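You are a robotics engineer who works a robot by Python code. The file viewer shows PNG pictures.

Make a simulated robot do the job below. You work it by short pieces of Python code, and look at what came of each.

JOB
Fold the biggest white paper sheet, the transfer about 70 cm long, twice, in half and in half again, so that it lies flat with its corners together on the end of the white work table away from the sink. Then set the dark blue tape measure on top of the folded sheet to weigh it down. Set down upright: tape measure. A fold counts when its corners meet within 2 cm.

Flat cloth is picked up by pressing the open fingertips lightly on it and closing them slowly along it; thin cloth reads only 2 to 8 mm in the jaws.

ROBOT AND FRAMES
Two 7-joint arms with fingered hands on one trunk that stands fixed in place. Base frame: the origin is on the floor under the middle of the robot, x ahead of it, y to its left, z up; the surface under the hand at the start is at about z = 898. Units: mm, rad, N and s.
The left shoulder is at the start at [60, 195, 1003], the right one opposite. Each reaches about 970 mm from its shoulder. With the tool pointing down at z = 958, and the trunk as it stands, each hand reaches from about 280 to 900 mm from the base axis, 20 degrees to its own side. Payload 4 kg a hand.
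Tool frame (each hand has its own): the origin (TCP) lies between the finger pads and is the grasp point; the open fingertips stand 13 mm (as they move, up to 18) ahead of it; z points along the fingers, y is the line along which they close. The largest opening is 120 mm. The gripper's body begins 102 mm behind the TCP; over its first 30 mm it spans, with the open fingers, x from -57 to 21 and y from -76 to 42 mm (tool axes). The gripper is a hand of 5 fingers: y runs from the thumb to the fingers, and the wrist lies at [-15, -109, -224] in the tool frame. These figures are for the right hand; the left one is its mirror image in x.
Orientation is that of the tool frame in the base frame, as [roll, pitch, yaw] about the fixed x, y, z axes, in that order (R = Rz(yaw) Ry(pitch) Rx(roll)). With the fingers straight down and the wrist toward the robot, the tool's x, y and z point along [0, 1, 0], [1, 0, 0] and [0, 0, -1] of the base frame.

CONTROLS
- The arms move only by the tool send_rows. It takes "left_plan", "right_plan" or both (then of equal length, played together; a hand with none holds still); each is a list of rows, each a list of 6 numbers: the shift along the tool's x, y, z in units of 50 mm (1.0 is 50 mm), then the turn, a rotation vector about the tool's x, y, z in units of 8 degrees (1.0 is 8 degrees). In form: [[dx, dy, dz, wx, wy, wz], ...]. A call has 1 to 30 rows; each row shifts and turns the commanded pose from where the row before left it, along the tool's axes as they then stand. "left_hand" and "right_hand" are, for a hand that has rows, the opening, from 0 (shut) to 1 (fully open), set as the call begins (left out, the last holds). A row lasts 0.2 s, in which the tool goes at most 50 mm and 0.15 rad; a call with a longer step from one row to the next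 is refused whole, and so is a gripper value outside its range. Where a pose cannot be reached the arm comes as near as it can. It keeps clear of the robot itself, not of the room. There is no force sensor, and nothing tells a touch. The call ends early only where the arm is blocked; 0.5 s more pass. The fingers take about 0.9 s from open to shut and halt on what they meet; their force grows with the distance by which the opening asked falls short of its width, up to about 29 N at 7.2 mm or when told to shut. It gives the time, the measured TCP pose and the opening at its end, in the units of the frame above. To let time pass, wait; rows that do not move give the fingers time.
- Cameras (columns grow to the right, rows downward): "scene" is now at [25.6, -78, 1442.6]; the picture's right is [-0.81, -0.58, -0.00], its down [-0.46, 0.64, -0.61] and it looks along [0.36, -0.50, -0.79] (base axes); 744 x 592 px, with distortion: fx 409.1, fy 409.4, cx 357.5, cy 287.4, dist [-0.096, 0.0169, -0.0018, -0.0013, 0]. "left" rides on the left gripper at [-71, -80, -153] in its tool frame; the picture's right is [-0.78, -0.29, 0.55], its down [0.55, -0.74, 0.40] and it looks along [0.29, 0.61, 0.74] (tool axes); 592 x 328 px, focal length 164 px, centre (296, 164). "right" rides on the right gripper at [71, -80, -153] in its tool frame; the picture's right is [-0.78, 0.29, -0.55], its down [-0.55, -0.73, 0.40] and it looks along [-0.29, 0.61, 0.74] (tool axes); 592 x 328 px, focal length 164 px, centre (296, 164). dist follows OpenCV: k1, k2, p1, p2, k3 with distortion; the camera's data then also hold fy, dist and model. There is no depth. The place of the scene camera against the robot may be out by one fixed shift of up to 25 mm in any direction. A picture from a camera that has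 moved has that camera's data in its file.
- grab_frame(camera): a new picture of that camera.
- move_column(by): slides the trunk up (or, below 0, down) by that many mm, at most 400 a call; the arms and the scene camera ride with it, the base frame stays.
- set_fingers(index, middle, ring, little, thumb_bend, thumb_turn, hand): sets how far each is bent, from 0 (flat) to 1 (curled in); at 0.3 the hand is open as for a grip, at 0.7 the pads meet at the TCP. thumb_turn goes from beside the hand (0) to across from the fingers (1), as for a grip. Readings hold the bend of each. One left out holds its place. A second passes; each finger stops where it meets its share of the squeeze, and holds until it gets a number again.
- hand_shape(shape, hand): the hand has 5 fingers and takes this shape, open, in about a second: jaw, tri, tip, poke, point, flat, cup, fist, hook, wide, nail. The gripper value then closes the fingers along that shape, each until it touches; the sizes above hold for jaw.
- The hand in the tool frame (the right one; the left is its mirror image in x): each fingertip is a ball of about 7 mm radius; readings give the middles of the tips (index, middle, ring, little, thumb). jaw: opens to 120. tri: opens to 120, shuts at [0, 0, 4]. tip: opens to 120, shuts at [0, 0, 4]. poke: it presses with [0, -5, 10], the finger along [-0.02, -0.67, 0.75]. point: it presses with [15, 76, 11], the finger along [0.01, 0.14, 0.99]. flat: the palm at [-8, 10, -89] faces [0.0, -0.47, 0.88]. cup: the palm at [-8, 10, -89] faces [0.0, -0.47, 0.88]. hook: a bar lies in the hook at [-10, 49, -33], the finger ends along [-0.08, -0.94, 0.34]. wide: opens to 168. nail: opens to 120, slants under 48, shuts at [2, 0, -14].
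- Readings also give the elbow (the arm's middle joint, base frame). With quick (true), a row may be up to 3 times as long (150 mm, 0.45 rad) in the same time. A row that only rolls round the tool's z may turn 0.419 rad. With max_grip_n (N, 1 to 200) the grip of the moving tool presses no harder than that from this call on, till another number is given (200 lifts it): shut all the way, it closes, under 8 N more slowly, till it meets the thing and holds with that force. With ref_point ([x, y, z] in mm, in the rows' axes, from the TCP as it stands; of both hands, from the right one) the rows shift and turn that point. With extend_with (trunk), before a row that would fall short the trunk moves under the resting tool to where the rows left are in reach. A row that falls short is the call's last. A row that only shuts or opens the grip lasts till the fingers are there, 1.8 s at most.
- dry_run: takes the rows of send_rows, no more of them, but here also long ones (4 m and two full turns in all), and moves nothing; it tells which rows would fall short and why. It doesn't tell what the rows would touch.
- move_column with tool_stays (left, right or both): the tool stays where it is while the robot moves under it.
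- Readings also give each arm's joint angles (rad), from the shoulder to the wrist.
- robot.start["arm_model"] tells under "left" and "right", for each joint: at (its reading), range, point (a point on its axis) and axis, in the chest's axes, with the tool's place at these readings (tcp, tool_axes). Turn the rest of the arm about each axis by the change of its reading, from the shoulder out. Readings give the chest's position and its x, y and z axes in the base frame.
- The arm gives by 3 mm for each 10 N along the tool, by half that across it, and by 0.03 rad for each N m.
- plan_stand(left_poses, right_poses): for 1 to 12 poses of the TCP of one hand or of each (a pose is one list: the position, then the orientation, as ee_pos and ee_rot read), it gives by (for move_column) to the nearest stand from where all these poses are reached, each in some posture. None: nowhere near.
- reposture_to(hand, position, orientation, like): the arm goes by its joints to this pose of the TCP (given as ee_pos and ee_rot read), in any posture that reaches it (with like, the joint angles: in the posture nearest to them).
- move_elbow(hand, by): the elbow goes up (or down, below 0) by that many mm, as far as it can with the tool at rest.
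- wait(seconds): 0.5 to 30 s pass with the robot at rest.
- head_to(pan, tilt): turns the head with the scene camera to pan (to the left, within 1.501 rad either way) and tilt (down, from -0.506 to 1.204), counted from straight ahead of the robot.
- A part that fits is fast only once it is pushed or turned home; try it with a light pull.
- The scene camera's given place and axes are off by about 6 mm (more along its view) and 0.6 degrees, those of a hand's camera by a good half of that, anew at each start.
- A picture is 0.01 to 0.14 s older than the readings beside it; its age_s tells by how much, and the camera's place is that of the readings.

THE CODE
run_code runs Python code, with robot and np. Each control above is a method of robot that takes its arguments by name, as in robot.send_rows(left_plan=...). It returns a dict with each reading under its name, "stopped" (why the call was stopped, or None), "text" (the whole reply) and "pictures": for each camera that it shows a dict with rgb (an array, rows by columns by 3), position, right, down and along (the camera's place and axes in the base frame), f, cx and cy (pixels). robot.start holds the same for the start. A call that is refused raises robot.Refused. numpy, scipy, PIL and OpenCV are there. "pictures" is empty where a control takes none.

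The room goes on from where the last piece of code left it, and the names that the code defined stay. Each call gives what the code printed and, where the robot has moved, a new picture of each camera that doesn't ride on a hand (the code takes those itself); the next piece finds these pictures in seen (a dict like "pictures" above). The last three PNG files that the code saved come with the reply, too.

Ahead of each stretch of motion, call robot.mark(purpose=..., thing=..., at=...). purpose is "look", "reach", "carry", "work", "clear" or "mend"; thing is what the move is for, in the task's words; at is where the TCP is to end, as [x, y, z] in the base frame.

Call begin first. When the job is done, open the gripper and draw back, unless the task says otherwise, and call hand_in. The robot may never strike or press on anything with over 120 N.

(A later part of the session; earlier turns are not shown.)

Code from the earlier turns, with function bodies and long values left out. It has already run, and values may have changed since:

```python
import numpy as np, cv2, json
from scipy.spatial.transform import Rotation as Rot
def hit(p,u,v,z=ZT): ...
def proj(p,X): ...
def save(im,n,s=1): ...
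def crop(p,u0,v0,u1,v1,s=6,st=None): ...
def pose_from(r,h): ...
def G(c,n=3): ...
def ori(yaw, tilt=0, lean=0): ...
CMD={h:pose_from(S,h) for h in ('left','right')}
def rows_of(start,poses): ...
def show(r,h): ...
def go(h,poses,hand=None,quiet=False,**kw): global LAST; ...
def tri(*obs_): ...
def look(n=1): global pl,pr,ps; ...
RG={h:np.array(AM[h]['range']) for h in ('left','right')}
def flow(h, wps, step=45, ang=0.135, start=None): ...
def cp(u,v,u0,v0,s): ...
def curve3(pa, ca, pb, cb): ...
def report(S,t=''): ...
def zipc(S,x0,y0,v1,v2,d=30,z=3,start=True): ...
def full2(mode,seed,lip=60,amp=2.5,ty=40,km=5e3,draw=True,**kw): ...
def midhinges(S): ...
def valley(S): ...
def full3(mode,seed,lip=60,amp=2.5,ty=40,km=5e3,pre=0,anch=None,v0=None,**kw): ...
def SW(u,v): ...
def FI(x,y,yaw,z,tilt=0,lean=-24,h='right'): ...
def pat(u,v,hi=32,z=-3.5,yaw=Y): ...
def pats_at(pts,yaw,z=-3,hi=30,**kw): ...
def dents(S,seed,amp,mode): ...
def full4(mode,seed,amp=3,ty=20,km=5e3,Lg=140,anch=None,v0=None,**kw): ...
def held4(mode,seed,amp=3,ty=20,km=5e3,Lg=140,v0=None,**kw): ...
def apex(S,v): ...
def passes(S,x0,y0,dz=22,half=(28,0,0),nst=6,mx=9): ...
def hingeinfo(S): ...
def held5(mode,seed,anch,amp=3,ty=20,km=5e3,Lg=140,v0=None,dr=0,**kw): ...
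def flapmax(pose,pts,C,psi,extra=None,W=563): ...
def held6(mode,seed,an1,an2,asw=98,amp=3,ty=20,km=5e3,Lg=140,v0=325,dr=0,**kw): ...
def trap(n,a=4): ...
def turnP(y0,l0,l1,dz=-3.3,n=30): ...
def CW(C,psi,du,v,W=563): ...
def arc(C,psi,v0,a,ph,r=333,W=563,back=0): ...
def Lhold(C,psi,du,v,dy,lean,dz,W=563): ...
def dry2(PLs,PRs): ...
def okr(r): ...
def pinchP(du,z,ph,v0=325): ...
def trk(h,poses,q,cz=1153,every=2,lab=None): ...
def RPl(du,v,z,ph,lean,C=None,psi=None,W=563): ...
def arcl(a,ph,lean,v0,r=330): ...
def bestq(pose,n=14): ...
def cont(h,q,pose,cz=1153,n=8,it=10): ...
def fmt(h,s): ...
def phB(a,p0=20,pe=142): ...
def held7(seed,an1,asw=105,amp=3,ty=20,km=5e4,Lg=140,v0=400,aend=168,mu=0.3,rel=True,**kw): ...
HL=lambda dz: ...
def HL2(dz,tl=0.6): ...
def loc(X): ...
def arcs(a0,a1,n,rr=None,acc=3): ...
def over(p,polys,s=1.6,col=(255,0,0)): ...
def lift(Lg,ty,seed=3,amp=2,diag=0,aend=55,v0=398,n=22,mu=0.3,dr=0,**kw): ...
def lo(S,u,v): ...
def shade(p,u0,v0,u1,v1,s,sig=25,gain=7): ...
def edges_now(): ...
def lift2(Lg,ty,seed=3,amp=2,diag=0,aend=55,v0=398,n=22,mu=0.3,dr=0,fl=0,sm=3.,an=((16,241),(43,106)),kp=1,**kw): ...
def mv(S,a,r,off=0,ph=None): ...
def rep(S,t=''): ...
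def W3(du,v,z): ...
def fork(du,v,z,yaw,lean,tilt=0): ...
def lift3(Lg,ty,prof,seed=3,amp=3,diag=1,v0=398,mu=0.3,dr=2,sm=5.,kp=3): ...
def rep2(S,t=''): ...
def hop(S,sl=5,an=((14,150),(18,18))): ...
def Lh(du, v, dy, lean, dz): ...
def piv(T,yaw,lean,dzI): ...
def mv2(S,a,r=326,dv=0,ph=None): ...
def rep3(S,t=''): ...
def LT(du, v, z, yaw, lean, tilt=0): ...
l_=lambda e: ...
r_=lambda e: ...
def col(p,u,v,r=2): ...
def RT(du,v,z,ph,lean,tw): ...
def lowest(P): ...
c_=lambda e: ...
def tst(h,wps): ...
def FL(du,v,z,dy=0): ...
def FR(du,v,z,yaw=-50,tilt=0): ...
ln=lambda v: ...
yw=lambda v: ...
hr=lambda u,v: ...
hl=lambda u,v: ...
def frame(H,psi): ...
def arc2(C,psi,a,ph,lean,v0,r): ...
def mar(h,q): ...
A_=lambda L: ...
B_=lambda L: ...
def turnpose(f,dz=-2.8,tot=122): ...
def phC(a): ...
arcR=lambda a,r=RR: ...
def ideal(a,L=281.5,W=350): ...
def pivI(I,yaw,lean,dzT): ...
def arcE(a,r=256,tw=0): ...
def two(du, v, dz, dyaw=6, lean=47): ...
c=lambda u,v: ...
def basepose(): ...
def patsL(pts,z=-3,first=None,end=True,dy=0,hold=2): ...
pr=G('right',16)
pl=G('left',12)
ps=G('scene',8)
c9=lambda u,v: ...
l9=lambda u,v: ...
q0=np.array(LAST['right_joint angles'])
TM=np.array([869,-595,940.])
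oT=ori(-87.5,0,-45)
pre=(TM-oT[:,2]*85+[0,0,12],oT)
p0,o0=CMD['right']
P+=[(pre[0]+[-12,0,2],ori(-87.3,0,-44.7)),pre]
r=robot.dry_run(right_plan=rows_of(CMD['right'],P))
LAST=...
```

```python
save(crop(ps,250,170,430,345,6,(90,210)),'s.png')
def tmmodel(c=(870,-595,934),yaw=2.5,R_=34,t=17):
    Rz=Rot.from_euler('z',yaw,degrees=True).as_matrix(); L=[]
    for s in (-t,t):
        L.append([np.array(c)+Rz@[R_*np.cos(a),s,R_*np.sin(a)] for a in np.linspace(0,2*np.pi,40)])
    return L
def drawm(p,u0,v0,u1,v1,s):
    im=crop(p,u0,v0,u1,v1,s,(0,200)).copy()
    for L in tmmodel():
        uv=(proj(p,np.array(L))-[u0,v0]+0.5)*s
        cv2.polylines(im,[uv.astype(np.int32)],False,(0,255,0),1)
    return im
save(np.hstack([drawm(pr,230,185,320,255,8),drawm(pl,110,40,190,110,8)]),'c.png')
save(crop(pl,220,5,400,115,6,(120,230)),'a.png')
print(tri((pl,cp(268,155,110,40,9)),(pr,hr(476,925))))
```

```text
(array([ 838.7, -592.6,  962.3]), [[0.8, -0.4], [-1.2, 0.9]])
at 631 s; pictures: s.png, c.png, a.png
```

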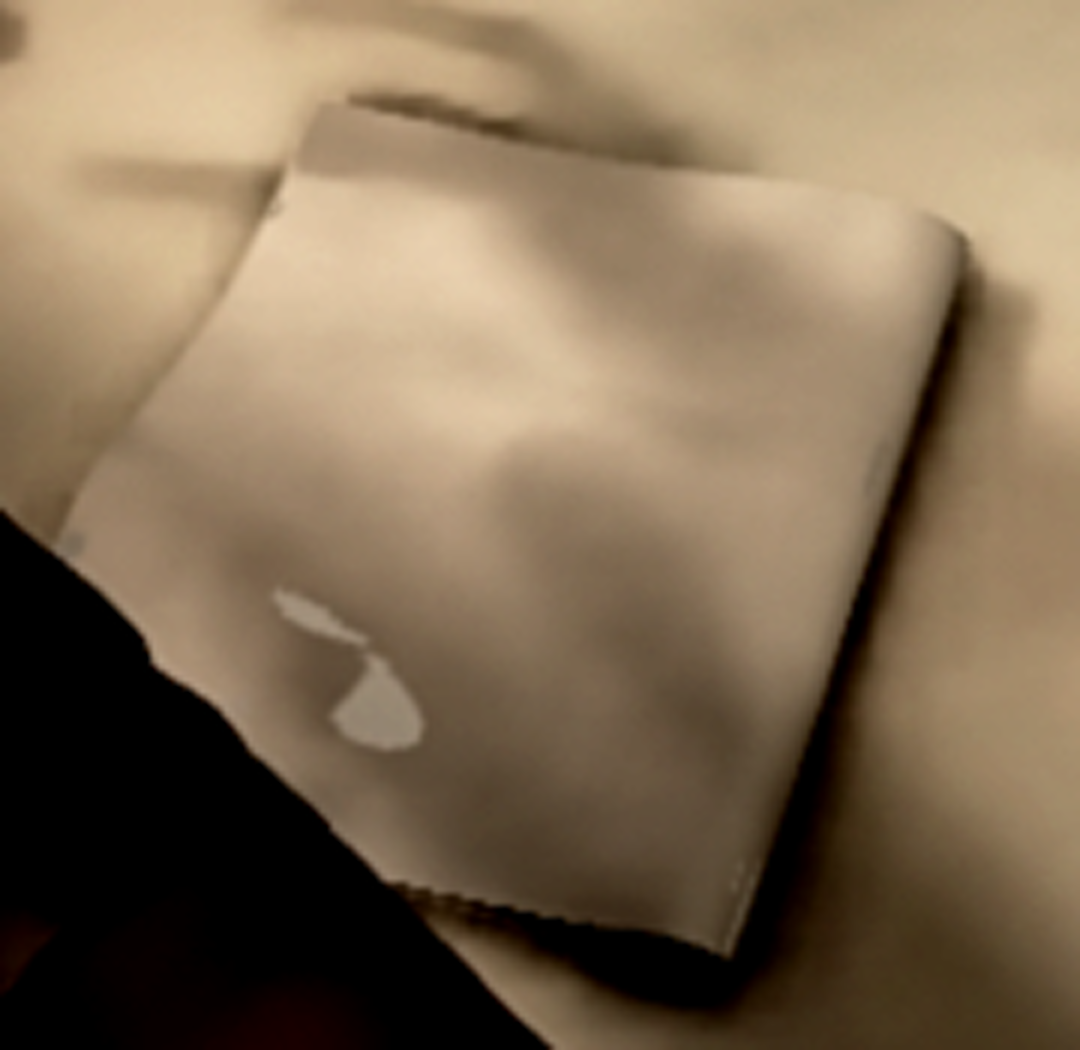

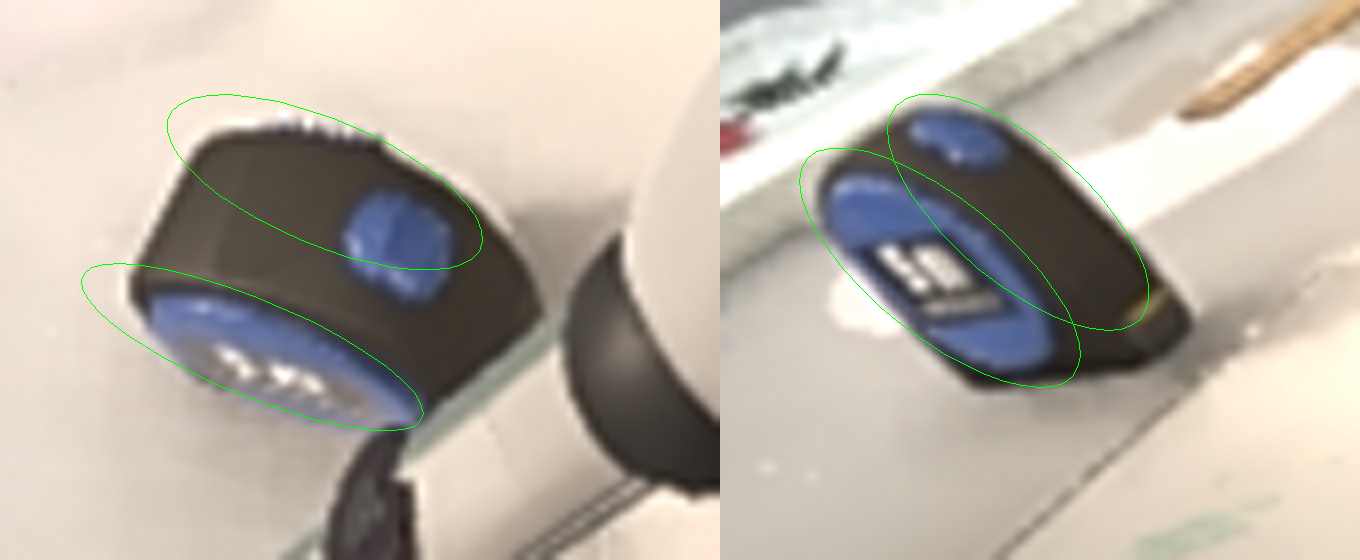

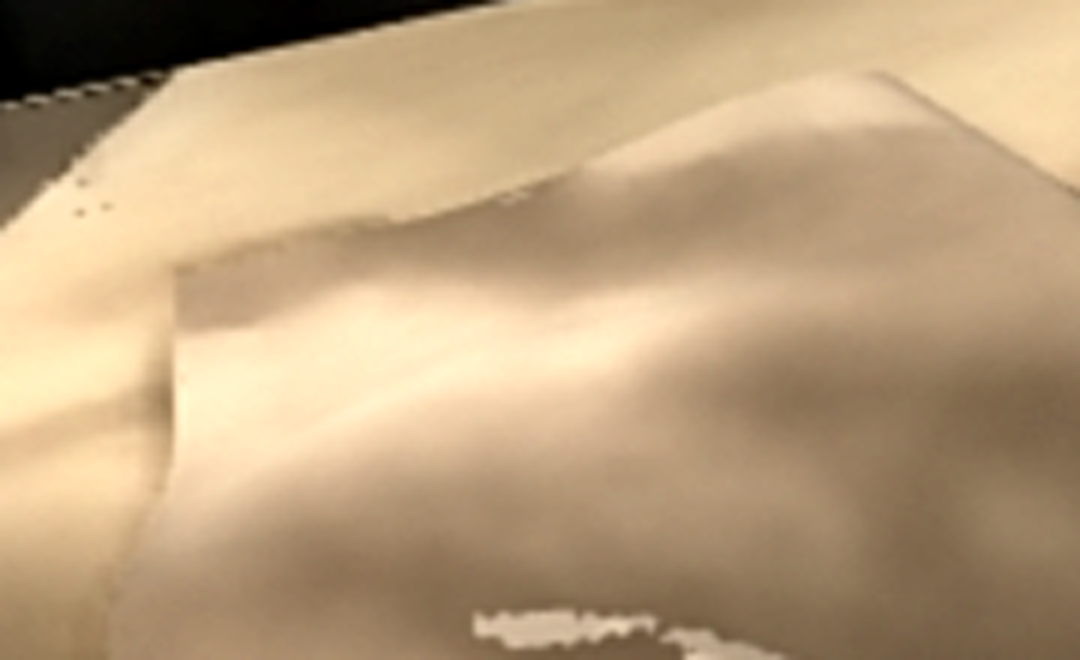

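```python
sp=lambda u,v: cp(u,v,250,170,6)
lp=lambda u,v: cp(u,v,220,5,6)
for k,a,b in [('C',(325,103),(173,268)),('foldfar',(965,240),(885,72))]:
    X,e=tri((ps,sp(*a)),(pl,lp(*b))); print(k,loc(X).round(0),e)
X,e=tri((ps,sp(730,957)),(pl,hl(895,212))); print('kink',loc(X).round(0),e)
es=[sp(*a) for a in [(325,103),(390,112),(460,125),(520,138),(600,155),(680,168),(760,178),(840,190),(900,203),(940,220),(965,240)]]
el=[lp(*a) for a in [(173,268),(250,250),(330,232),(400,222),(470,205),(550,180),(620,150),(700,112),(780,82),(840,70),(885,72)]]
try:
    R_=curve3(ps,es,pl,el); print(R_)
except Exception as e: print(e)
```

```text
C [285. 340.  26.] [[-1.0, -0.5], [1.3, 0.3]]
foldfar [ 16. 360.  20.] [[-1.3, -2.3], [2.2, 2.0]]
kink [ 1.  8. 14.] [[-0.1, 0.4], [-0.3, -0.8]]
[[ 605.7698 -656.6128  926.8228    0.0379]
 [ 582.3349 -670.0578  924.5362    0.0693]
 [ 555.6298 -682.6637  922.3412    0.0654]
 [ 533.3283 -694.026   918.8756    0.0606]
 [ 500.5621 -705.0944  918.7567    0.0548]
 [ 467.8896 -715.509   921.3053    0.0774]
 [ 434.7459 -723.996   927.1562    0.0691]
 [ 402.868  -733.3619  930.8831    0.0739]
 [ 380.4706 -742.9148  929.1509    0.0536]
 [ 364.7281 -748.5901  924.5817    0.3719]
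 [ 354.4291 -752.5174  916.7321    5.9035]]
at 631 s; pictures: none, as the robot has not moved
```

```python
def drawm(p,u0,v0,u1,v1,s,**k):
    im=crop(p,u0,v0,u1,v1,s,(0,200)).copy()
    for L in tmmodel(**k):
        uv=(proj(p,np.array(L))-[u0,v0]+0.5)*s
        cv2.polylines(im,[uv.astype(np.int32)],False,(0,255,0),1)
    return im
kw=dict(c=(863,-594,934),yaw=2.5,R_=33,t=15)
save(np.hstack([drawm(pr,230,185,320,255,8,**kw),drawm(pl,110,40,190,110,8,**kw),drawm(ps,190,135,250,205,8,**kw)]),'c.png')
```

```text
at 631 s; pictures: c.png
```

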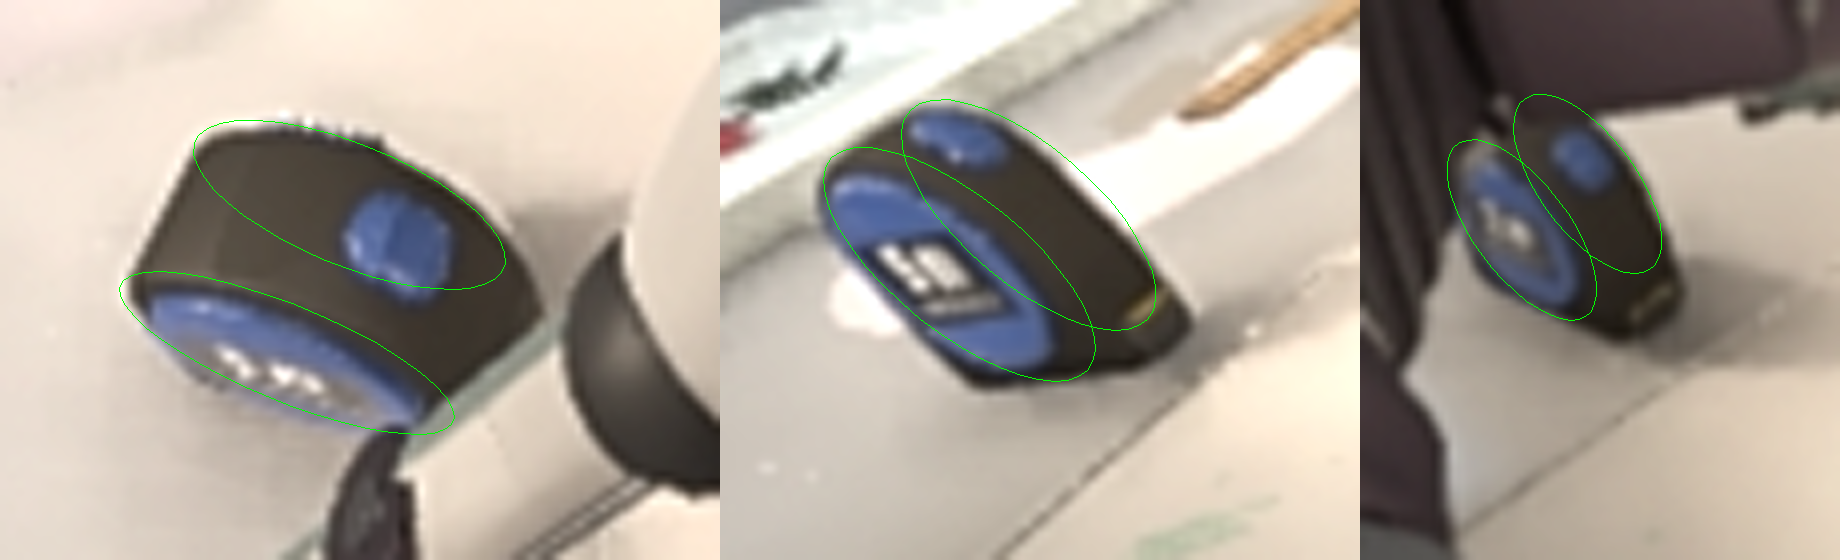

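```python
TM=np.array([857.5,-594.5,940.5])
robot.mark(purpose='reach',thing='dark blue tape measure',at=[float(x) for x in TM])
p0=CMD['right'][0]
P=[(p0+(TM-p0)*f+[0,3*0,0],oT) for f in (0.2,0.5,0.78,0.95,1.0)]
go('right',P,hand=0.62)
look(6)
save(np.hstack([crop(pr,230,110,360,240,5),crop(pl,90,0,220,130,5)]),'c.png')
```

```text
right t 634.2 pos [860.1, -596.8, 938.3] cmd [ 857.5 -594.5  940.5] rot err [ 0.07 -0.31  0.03] w 74.3 stopped None
  bend [0.45, 0.46, 0.95, 0.96, 0.45, 0.99] q [0.131, 1.518, -1.381, 0.51, 0.682, 0.391, 1.51] elbow [405.9, -278.8, 1135.8] chest z 1152.4
  tips [[(870.9), (-640.8), (940.1)], [(858.1), (-641.3), (929.2)], [(796.5), (-590.1), (968.0)], [(782.1), (-588.9), (964.4)], [(860.4), (-552.1), (934.8)]]
at 634 s; pictures: scene, h.png, c.png
```

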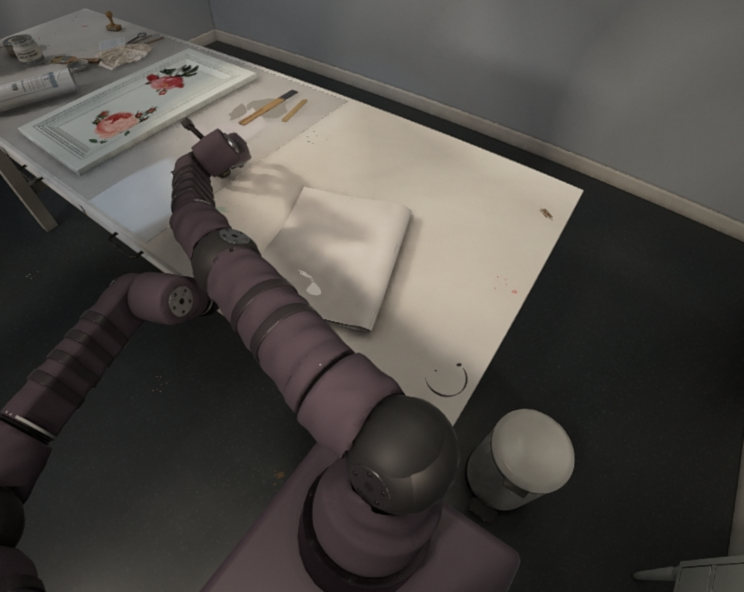

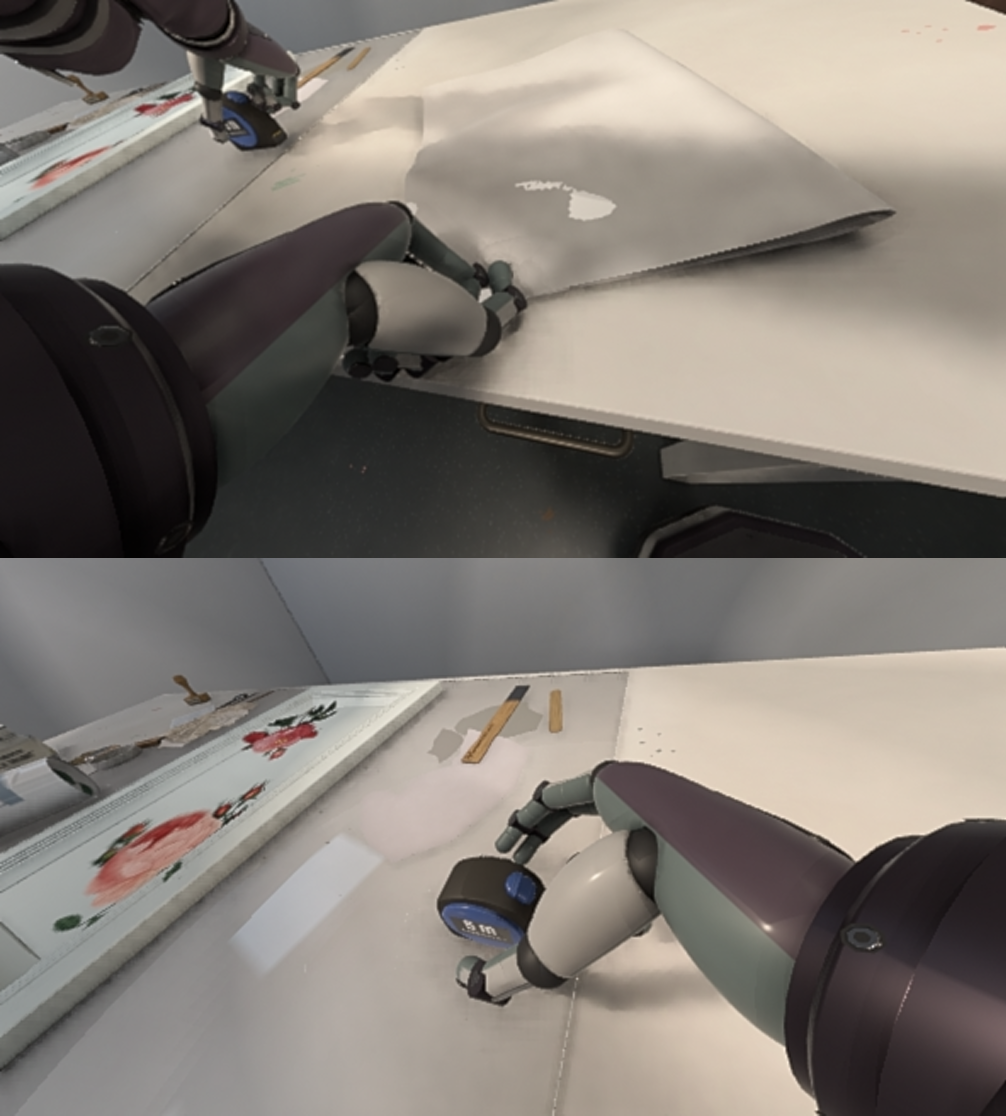

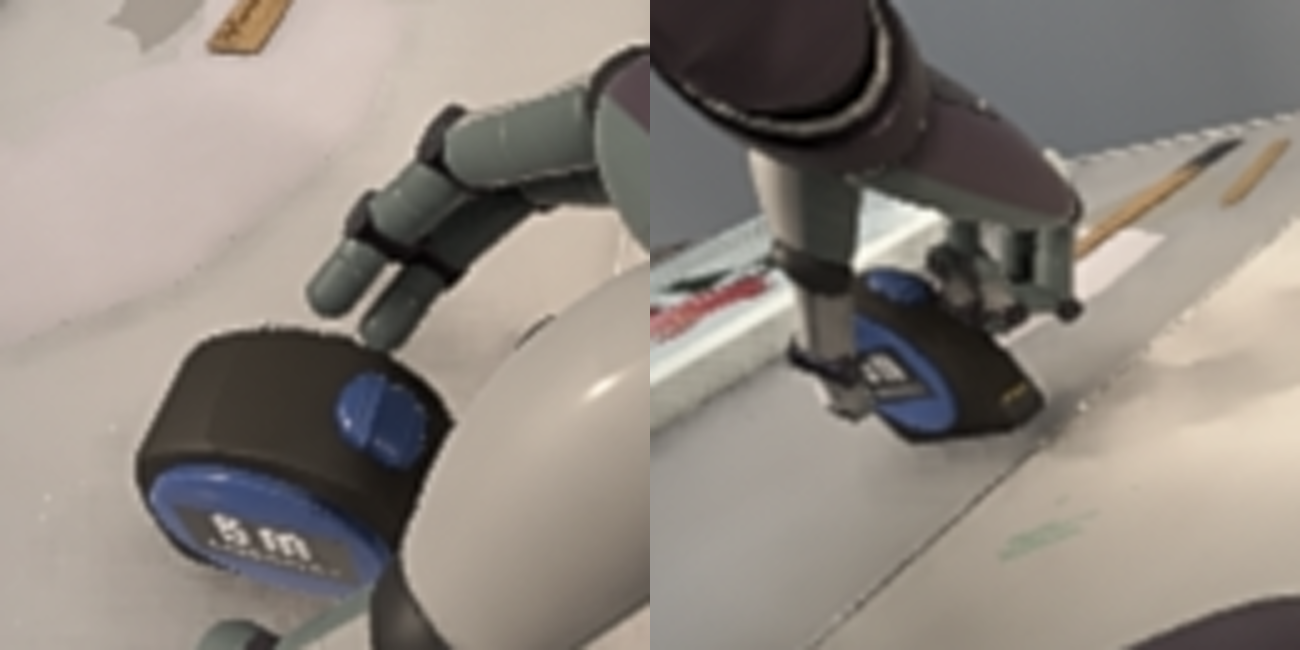

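```python
p,o=pose_from(LAST,'right')
im=crop(pr,230,110,360,240,7).copy()
for y in (-45,-30,-17,0,17,30,45):
    uv=(proj(pr,p+o@np.array([1,y,4]))[0]-[230,110]+0.5)*7
    cv2.circle(im,tuple(int(a) for a in uv),4,(0,255,0) if abs(y)!=17 else (255,0,0),-1)
save(im,'c.png')
q0=np.array(LAST['right_joint angles'])
for yaw in (-73,-87.5,-100,-115,-130):
    o_=ori(yaw,0,-45); X=W3(232,302,41)
    q,e,pts=cont('right',q0,(X,o_),n=12); m=np.minimum(q-RG['right'][:,0],RG['right'][:,1]-q)
    print(yaw,round(float(e),1),q.round(2),m.min().round(2),tst('right',[(CMD['right'][0]+[0,0,60],oT),(X+[0,0,60],o_),(X,o_)])[:200])
print(W3(232,302,41))
```

```text
-73 0.0 [ 1.07  0.51  0.36  1.84 -0.01 -0.34  0.52] 0.73 every row is in reach
-87.5 0.0 [ 0.47  0.53 -0.28  1.87  0.29 -0.46  0.7 ] 0.7 every row is in reach
-100 0.0 [ 0.05  0.7  -0.74  1.83  0.6  -0.42  0.84] 0.73 every row is in reach
-115 0.0 [-0.29  1.18 -1.26  1.74  0.93 -0.09  1.2 ] 0.82 every row is in reach
-130 0.0 [-0.35  1.62 -1.57  1.64  0.9   0.34  1.76] 0.44 every row is in reach
[ 549.5401 -637.1583  940.    ]
at 634 s; pictures: scene, c.png
```

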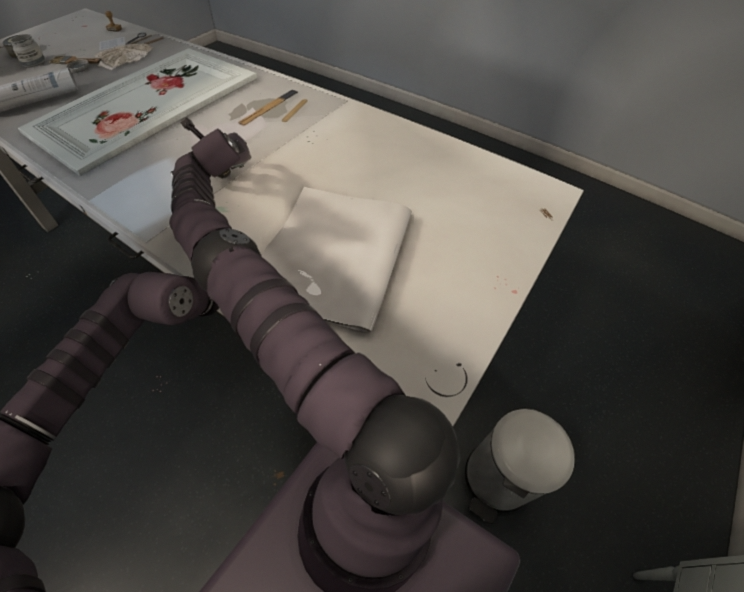

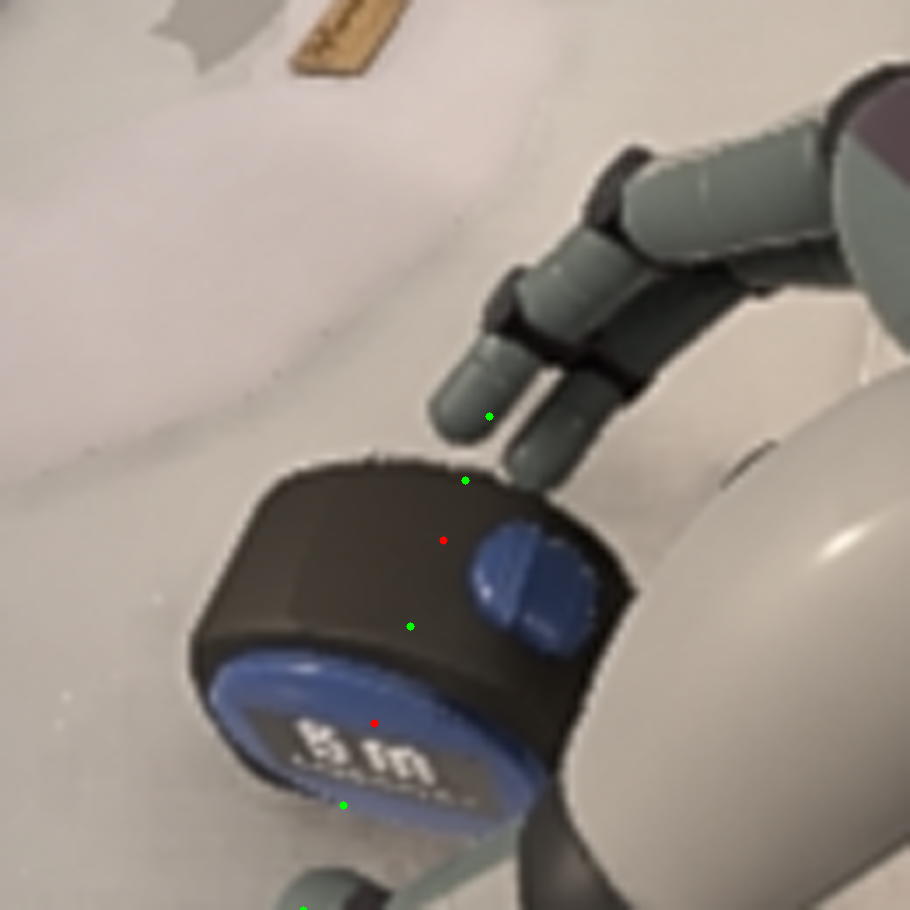

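```python
go('right',[CMD['right']],hand=0.0,max_grip_n=20)
pg,og=pose_from(LAST,'right')
prg=G('right',6)
w=LAST['right_width']
if 22<w<50:
    XP=W3(232,302,41)
    robot.mark(purpose='carry',thing='dark blue tape measure',at=[float(x) for x in XP])
    p0=CMD['right'][0]
    go('right',[(p0+[0,0,8],oT),(p0+[-2,0,28],oT),(p0+[-14,-1,54],oT)])
look(6)
save(np.hstack([crop(prg,230,110,360,240,5),crop(pr,230,110,360,240,5)]),'c.png')
```

```text
right t 637.1 pos [860.3, -596.8, 938.2] cmd [ 857.5 -594.5  940.5] rot err [ 0.07 -0.31  0.03] w 24.7 stopped None
  bend [0.63, 0.63, 1.0, 1.0, 0.6, 1.0] q [0.131, 1.518, -1.382, 0.51, 0.681, 0.393, 1.511] elbow [405.9, -278.8, 1135.8] chest z 1152.3
  tips [[(871.2), (-613.6), (940.5)], [(857.7), (-613.7), (929.2)], [(791.3), (-591.0), (974.5)], [(777.1), (-592.8), (969.2)], [(862.6), (-572.9), (935.0)]]
right t 638.3 pos [844.3, -598.4, 992.2] cmd [ 843.5 -595.5  994.5] rot err [ 0.14 -0.31  0.07] w 24.8 stopped None
  bend [0.63, 0.63, 1.0, 1.0, 0.6, 1.0] q [0.033, 1.388, -1.319, 0.675, 0.714, 0.389, 1.346] elbow [404.6, -256.5, 1187.0] chest z 1152.3
  tips [[(854.0), (-615.1), (994.3)], [(841.7), (-615.3), (983.2)], [(771.8), (-596.0), (1031.1)], [(758.3), (-595.7), (1025.1)], [(846.5), (-574.5), (989.1)]]
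at 638 s; pictures: scene, h.png, c.png
```

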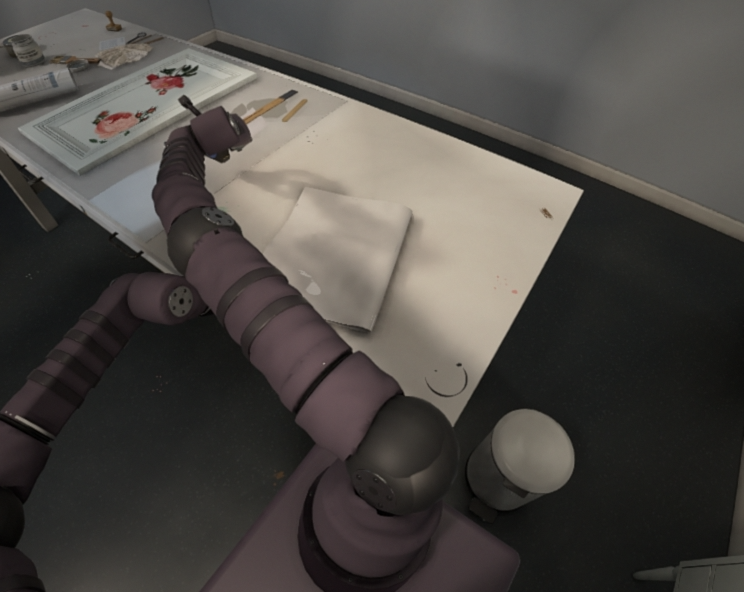

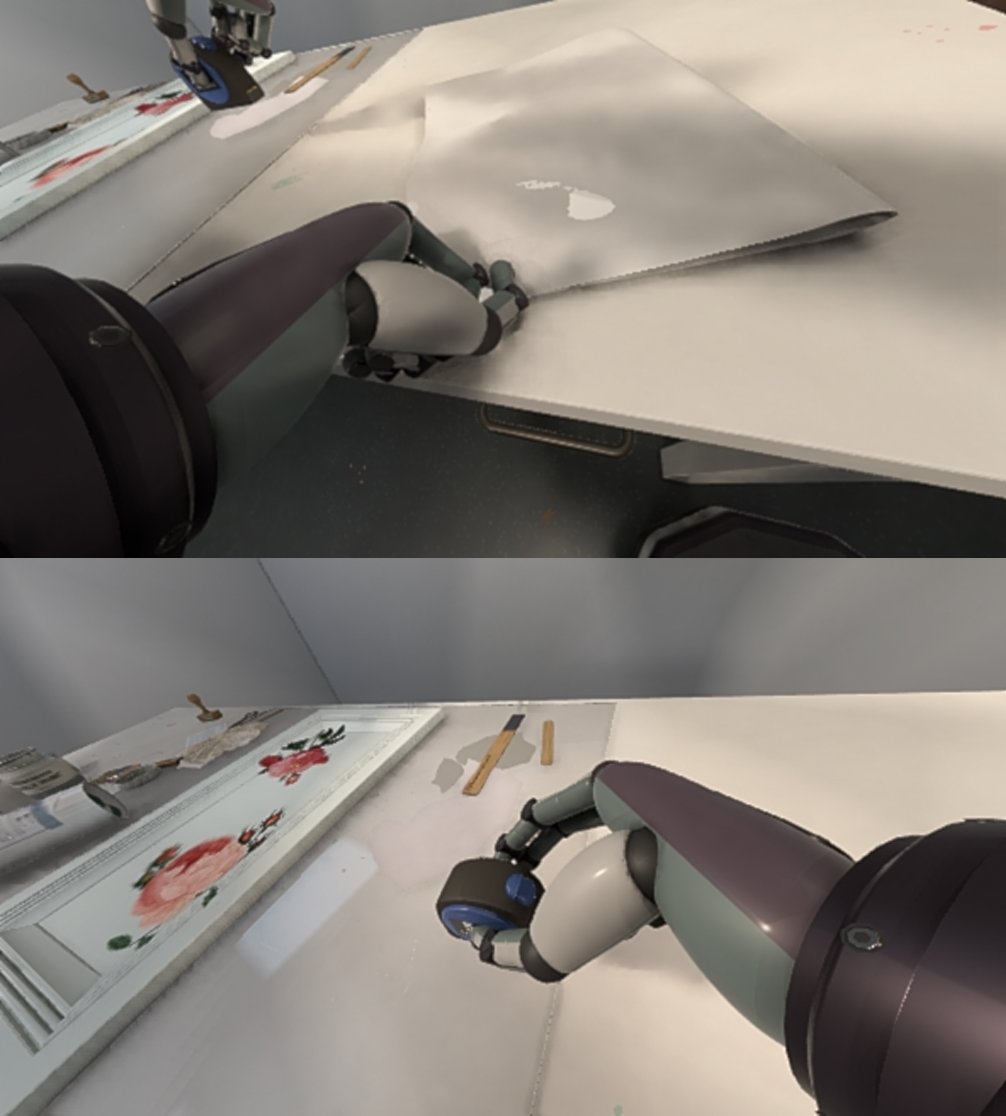

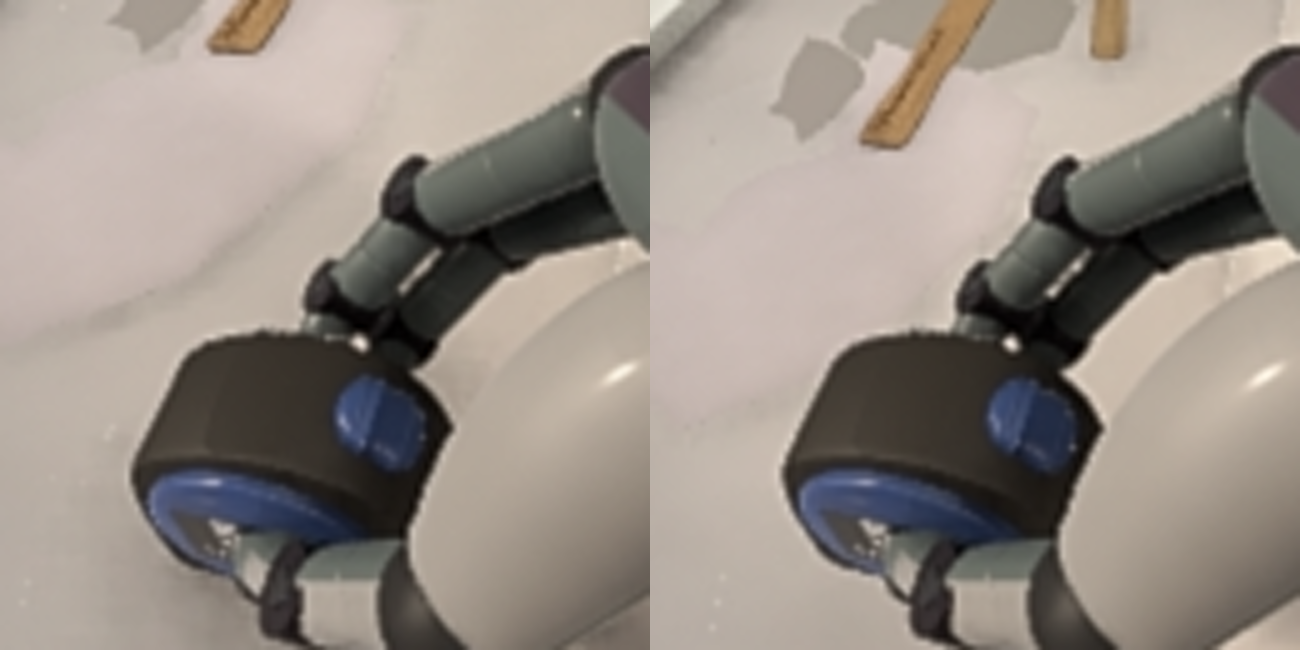

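```python
oP=ori(-95,0,-45)
XP=W3(233,303,41)+[-4.5,-1.5,0]
robot.mark(purpose='carry',thing='dark blue tape measure',at=[float(x) for x in XP])
p0=CMD['right'][0]; top=np.r_[XP[:2],1000.]
s=trap(9,2.5); P=[]
for f in s:
    p=p0+(top-p0)*f; p[2]+=10*np.sin(np.pi*f); P.append((p,ori(-87.5-7.5*f,0,-45)))
P+=[(np.r_[XP[:2],z],oP) for z in (985,970)]
print(tst('right',P))
go('right',P)
look(8)
save(crop(pl,200,5,400,115,5,(60,230)),'a.png')
```

```text
every row is in reach
right t 641.8 pos [547.7, -640.5, 971.1] cmd [ 546.3 -639.3  970. ] rot err [ 0.06 -0.25 -0.09] w 0.0 stopped None
  bend [0.71, 0.72, 1.0, 1.0, 0.72, 1.0] q [0.099, 0.55, -0.668, 1.868, 0.494, -0.382, 0.756] elbow [264.7, -332.8, 1405.4] chest z 1150.6
  tips [[(557.1), (-645.2), (974.0)], [(542.3), (-641.3), (962.1)], [(476.1), (-628.6), (1009.9)], [(462.7), (-626.6), (1003.9)], [(549.4), (-639.8), (969.6)]]
at 642 s; pictures: scene, h.png, a.png
```

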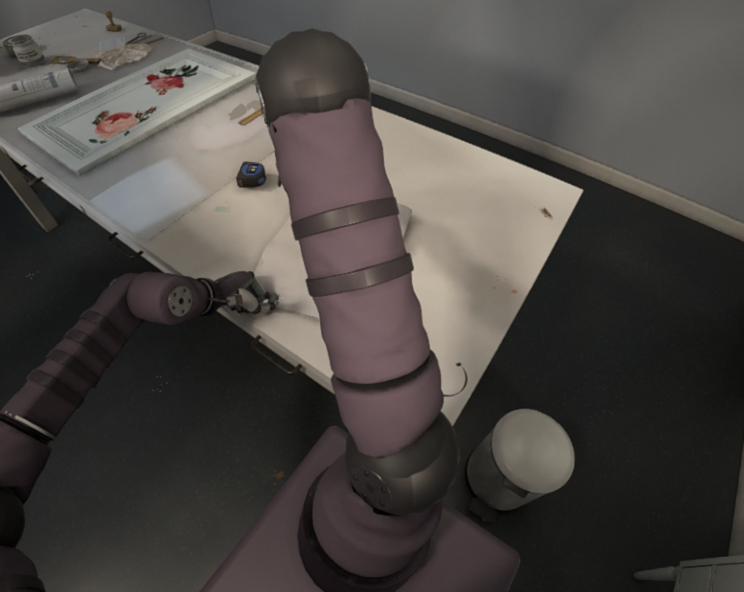

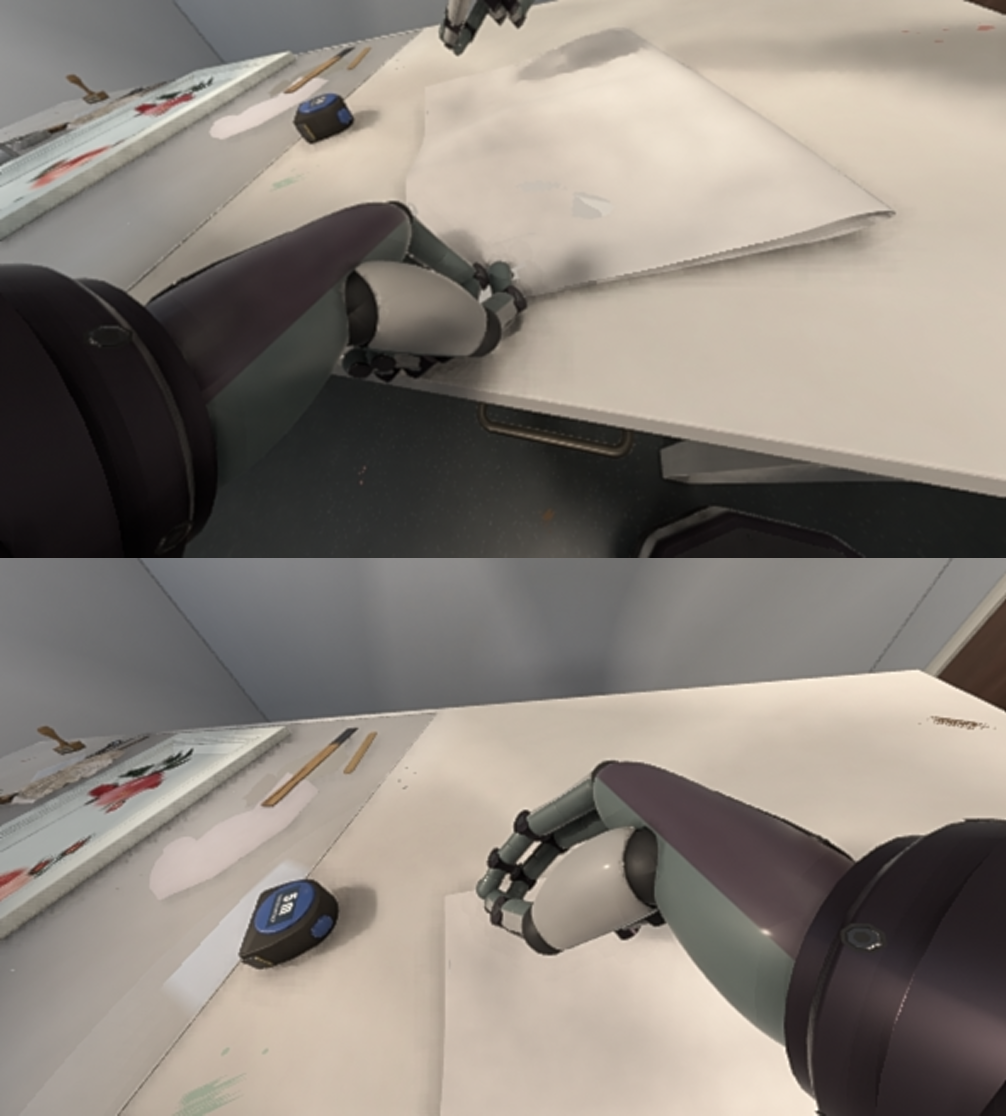

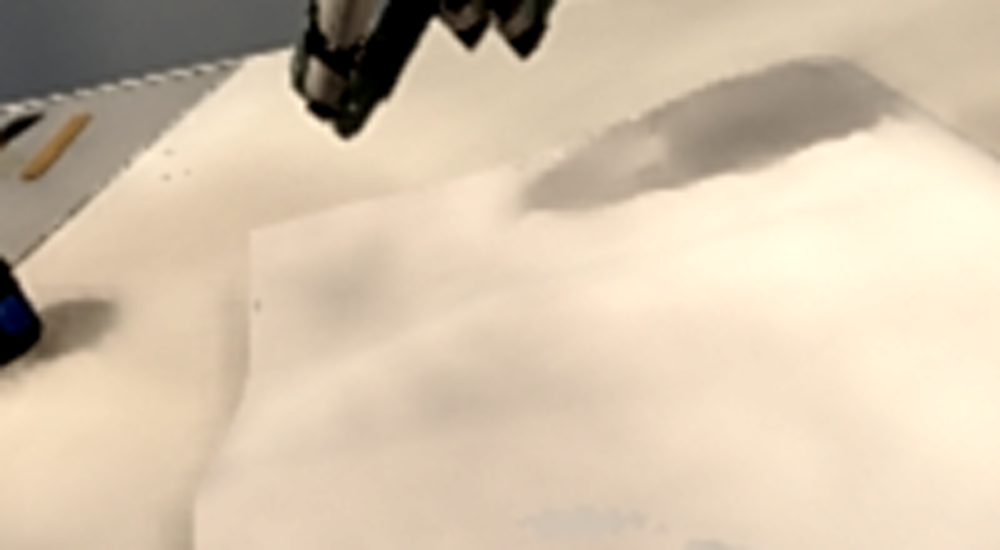

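```python
look(12)
save(crop(pr,130,175,215,250,12,(0,170)),'a.png')
save(np.hstack([crop(pl,160,42,220,97,12,(0,170)),crop(ps,225,150,280,205,12,(0,150))]),'b.png')
print(LAST['text'])
```

```text
clock: 641.8
left_ee_pos: [443.6, -342.7, 879.0]
left_ee_rot: [3.138, 0.416, 0.506]
left_width: 0.0
left_shape: fist
left_bend: [1.0, 1.0, 1.0, 1.0, 0.98, 0.85]
left_fingertips: [[-4.4, -6.7, -68.8], [8.6, -12.0, -68.8], [24.3, -13.5, -75.2], [35.9, -12.5, -79.0], [-21.2, 30.8, -22.1]]
left_joint angles: [0.061, 1.778, 1.26, 1.271, 1.6, -0.831, -2.883]
left_elbow: [404.3, 153.1, 1077.0]
right_ee_pos: [547.7, -640.5, 971.1]
right_ee_rot: [3.141, -0.781, -0.085]
right_width: 0.0
right_shape: tri
right_bend: [0.71, 0.72, 1.0, 1.0, 0.72, 1.0]
right_fingertips: [[9.0, 3.9, 4.8], [-10.1, 1.3, 2.6], [-24.1, -5.7, -78.5], [-37.9, -6.6, -83.7], [0.1, -0.8, 2.2]]
right_joint angles: [0.099, 0.55, -0.668, 1.868, 0.494, -0.382, 0.756]
right_elbow: [264.7, -332.8, 1405.4]
right joints allow a turn about the tool's z of: [2.793, -6.109]
trunk travel left (down, up): [-574.0, 16.0]
chest position: [1.3, -1.6, 1150.6]
chest axes: [[1.0, 0.0, -0.0021], [0.0, 1.0, 0.0015], [0.0021, -0.0015, 1.0]]
head pan, tilt: [-0.949, 0.913]
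at 642 s; pictures: h.png, a.png, b.png
```

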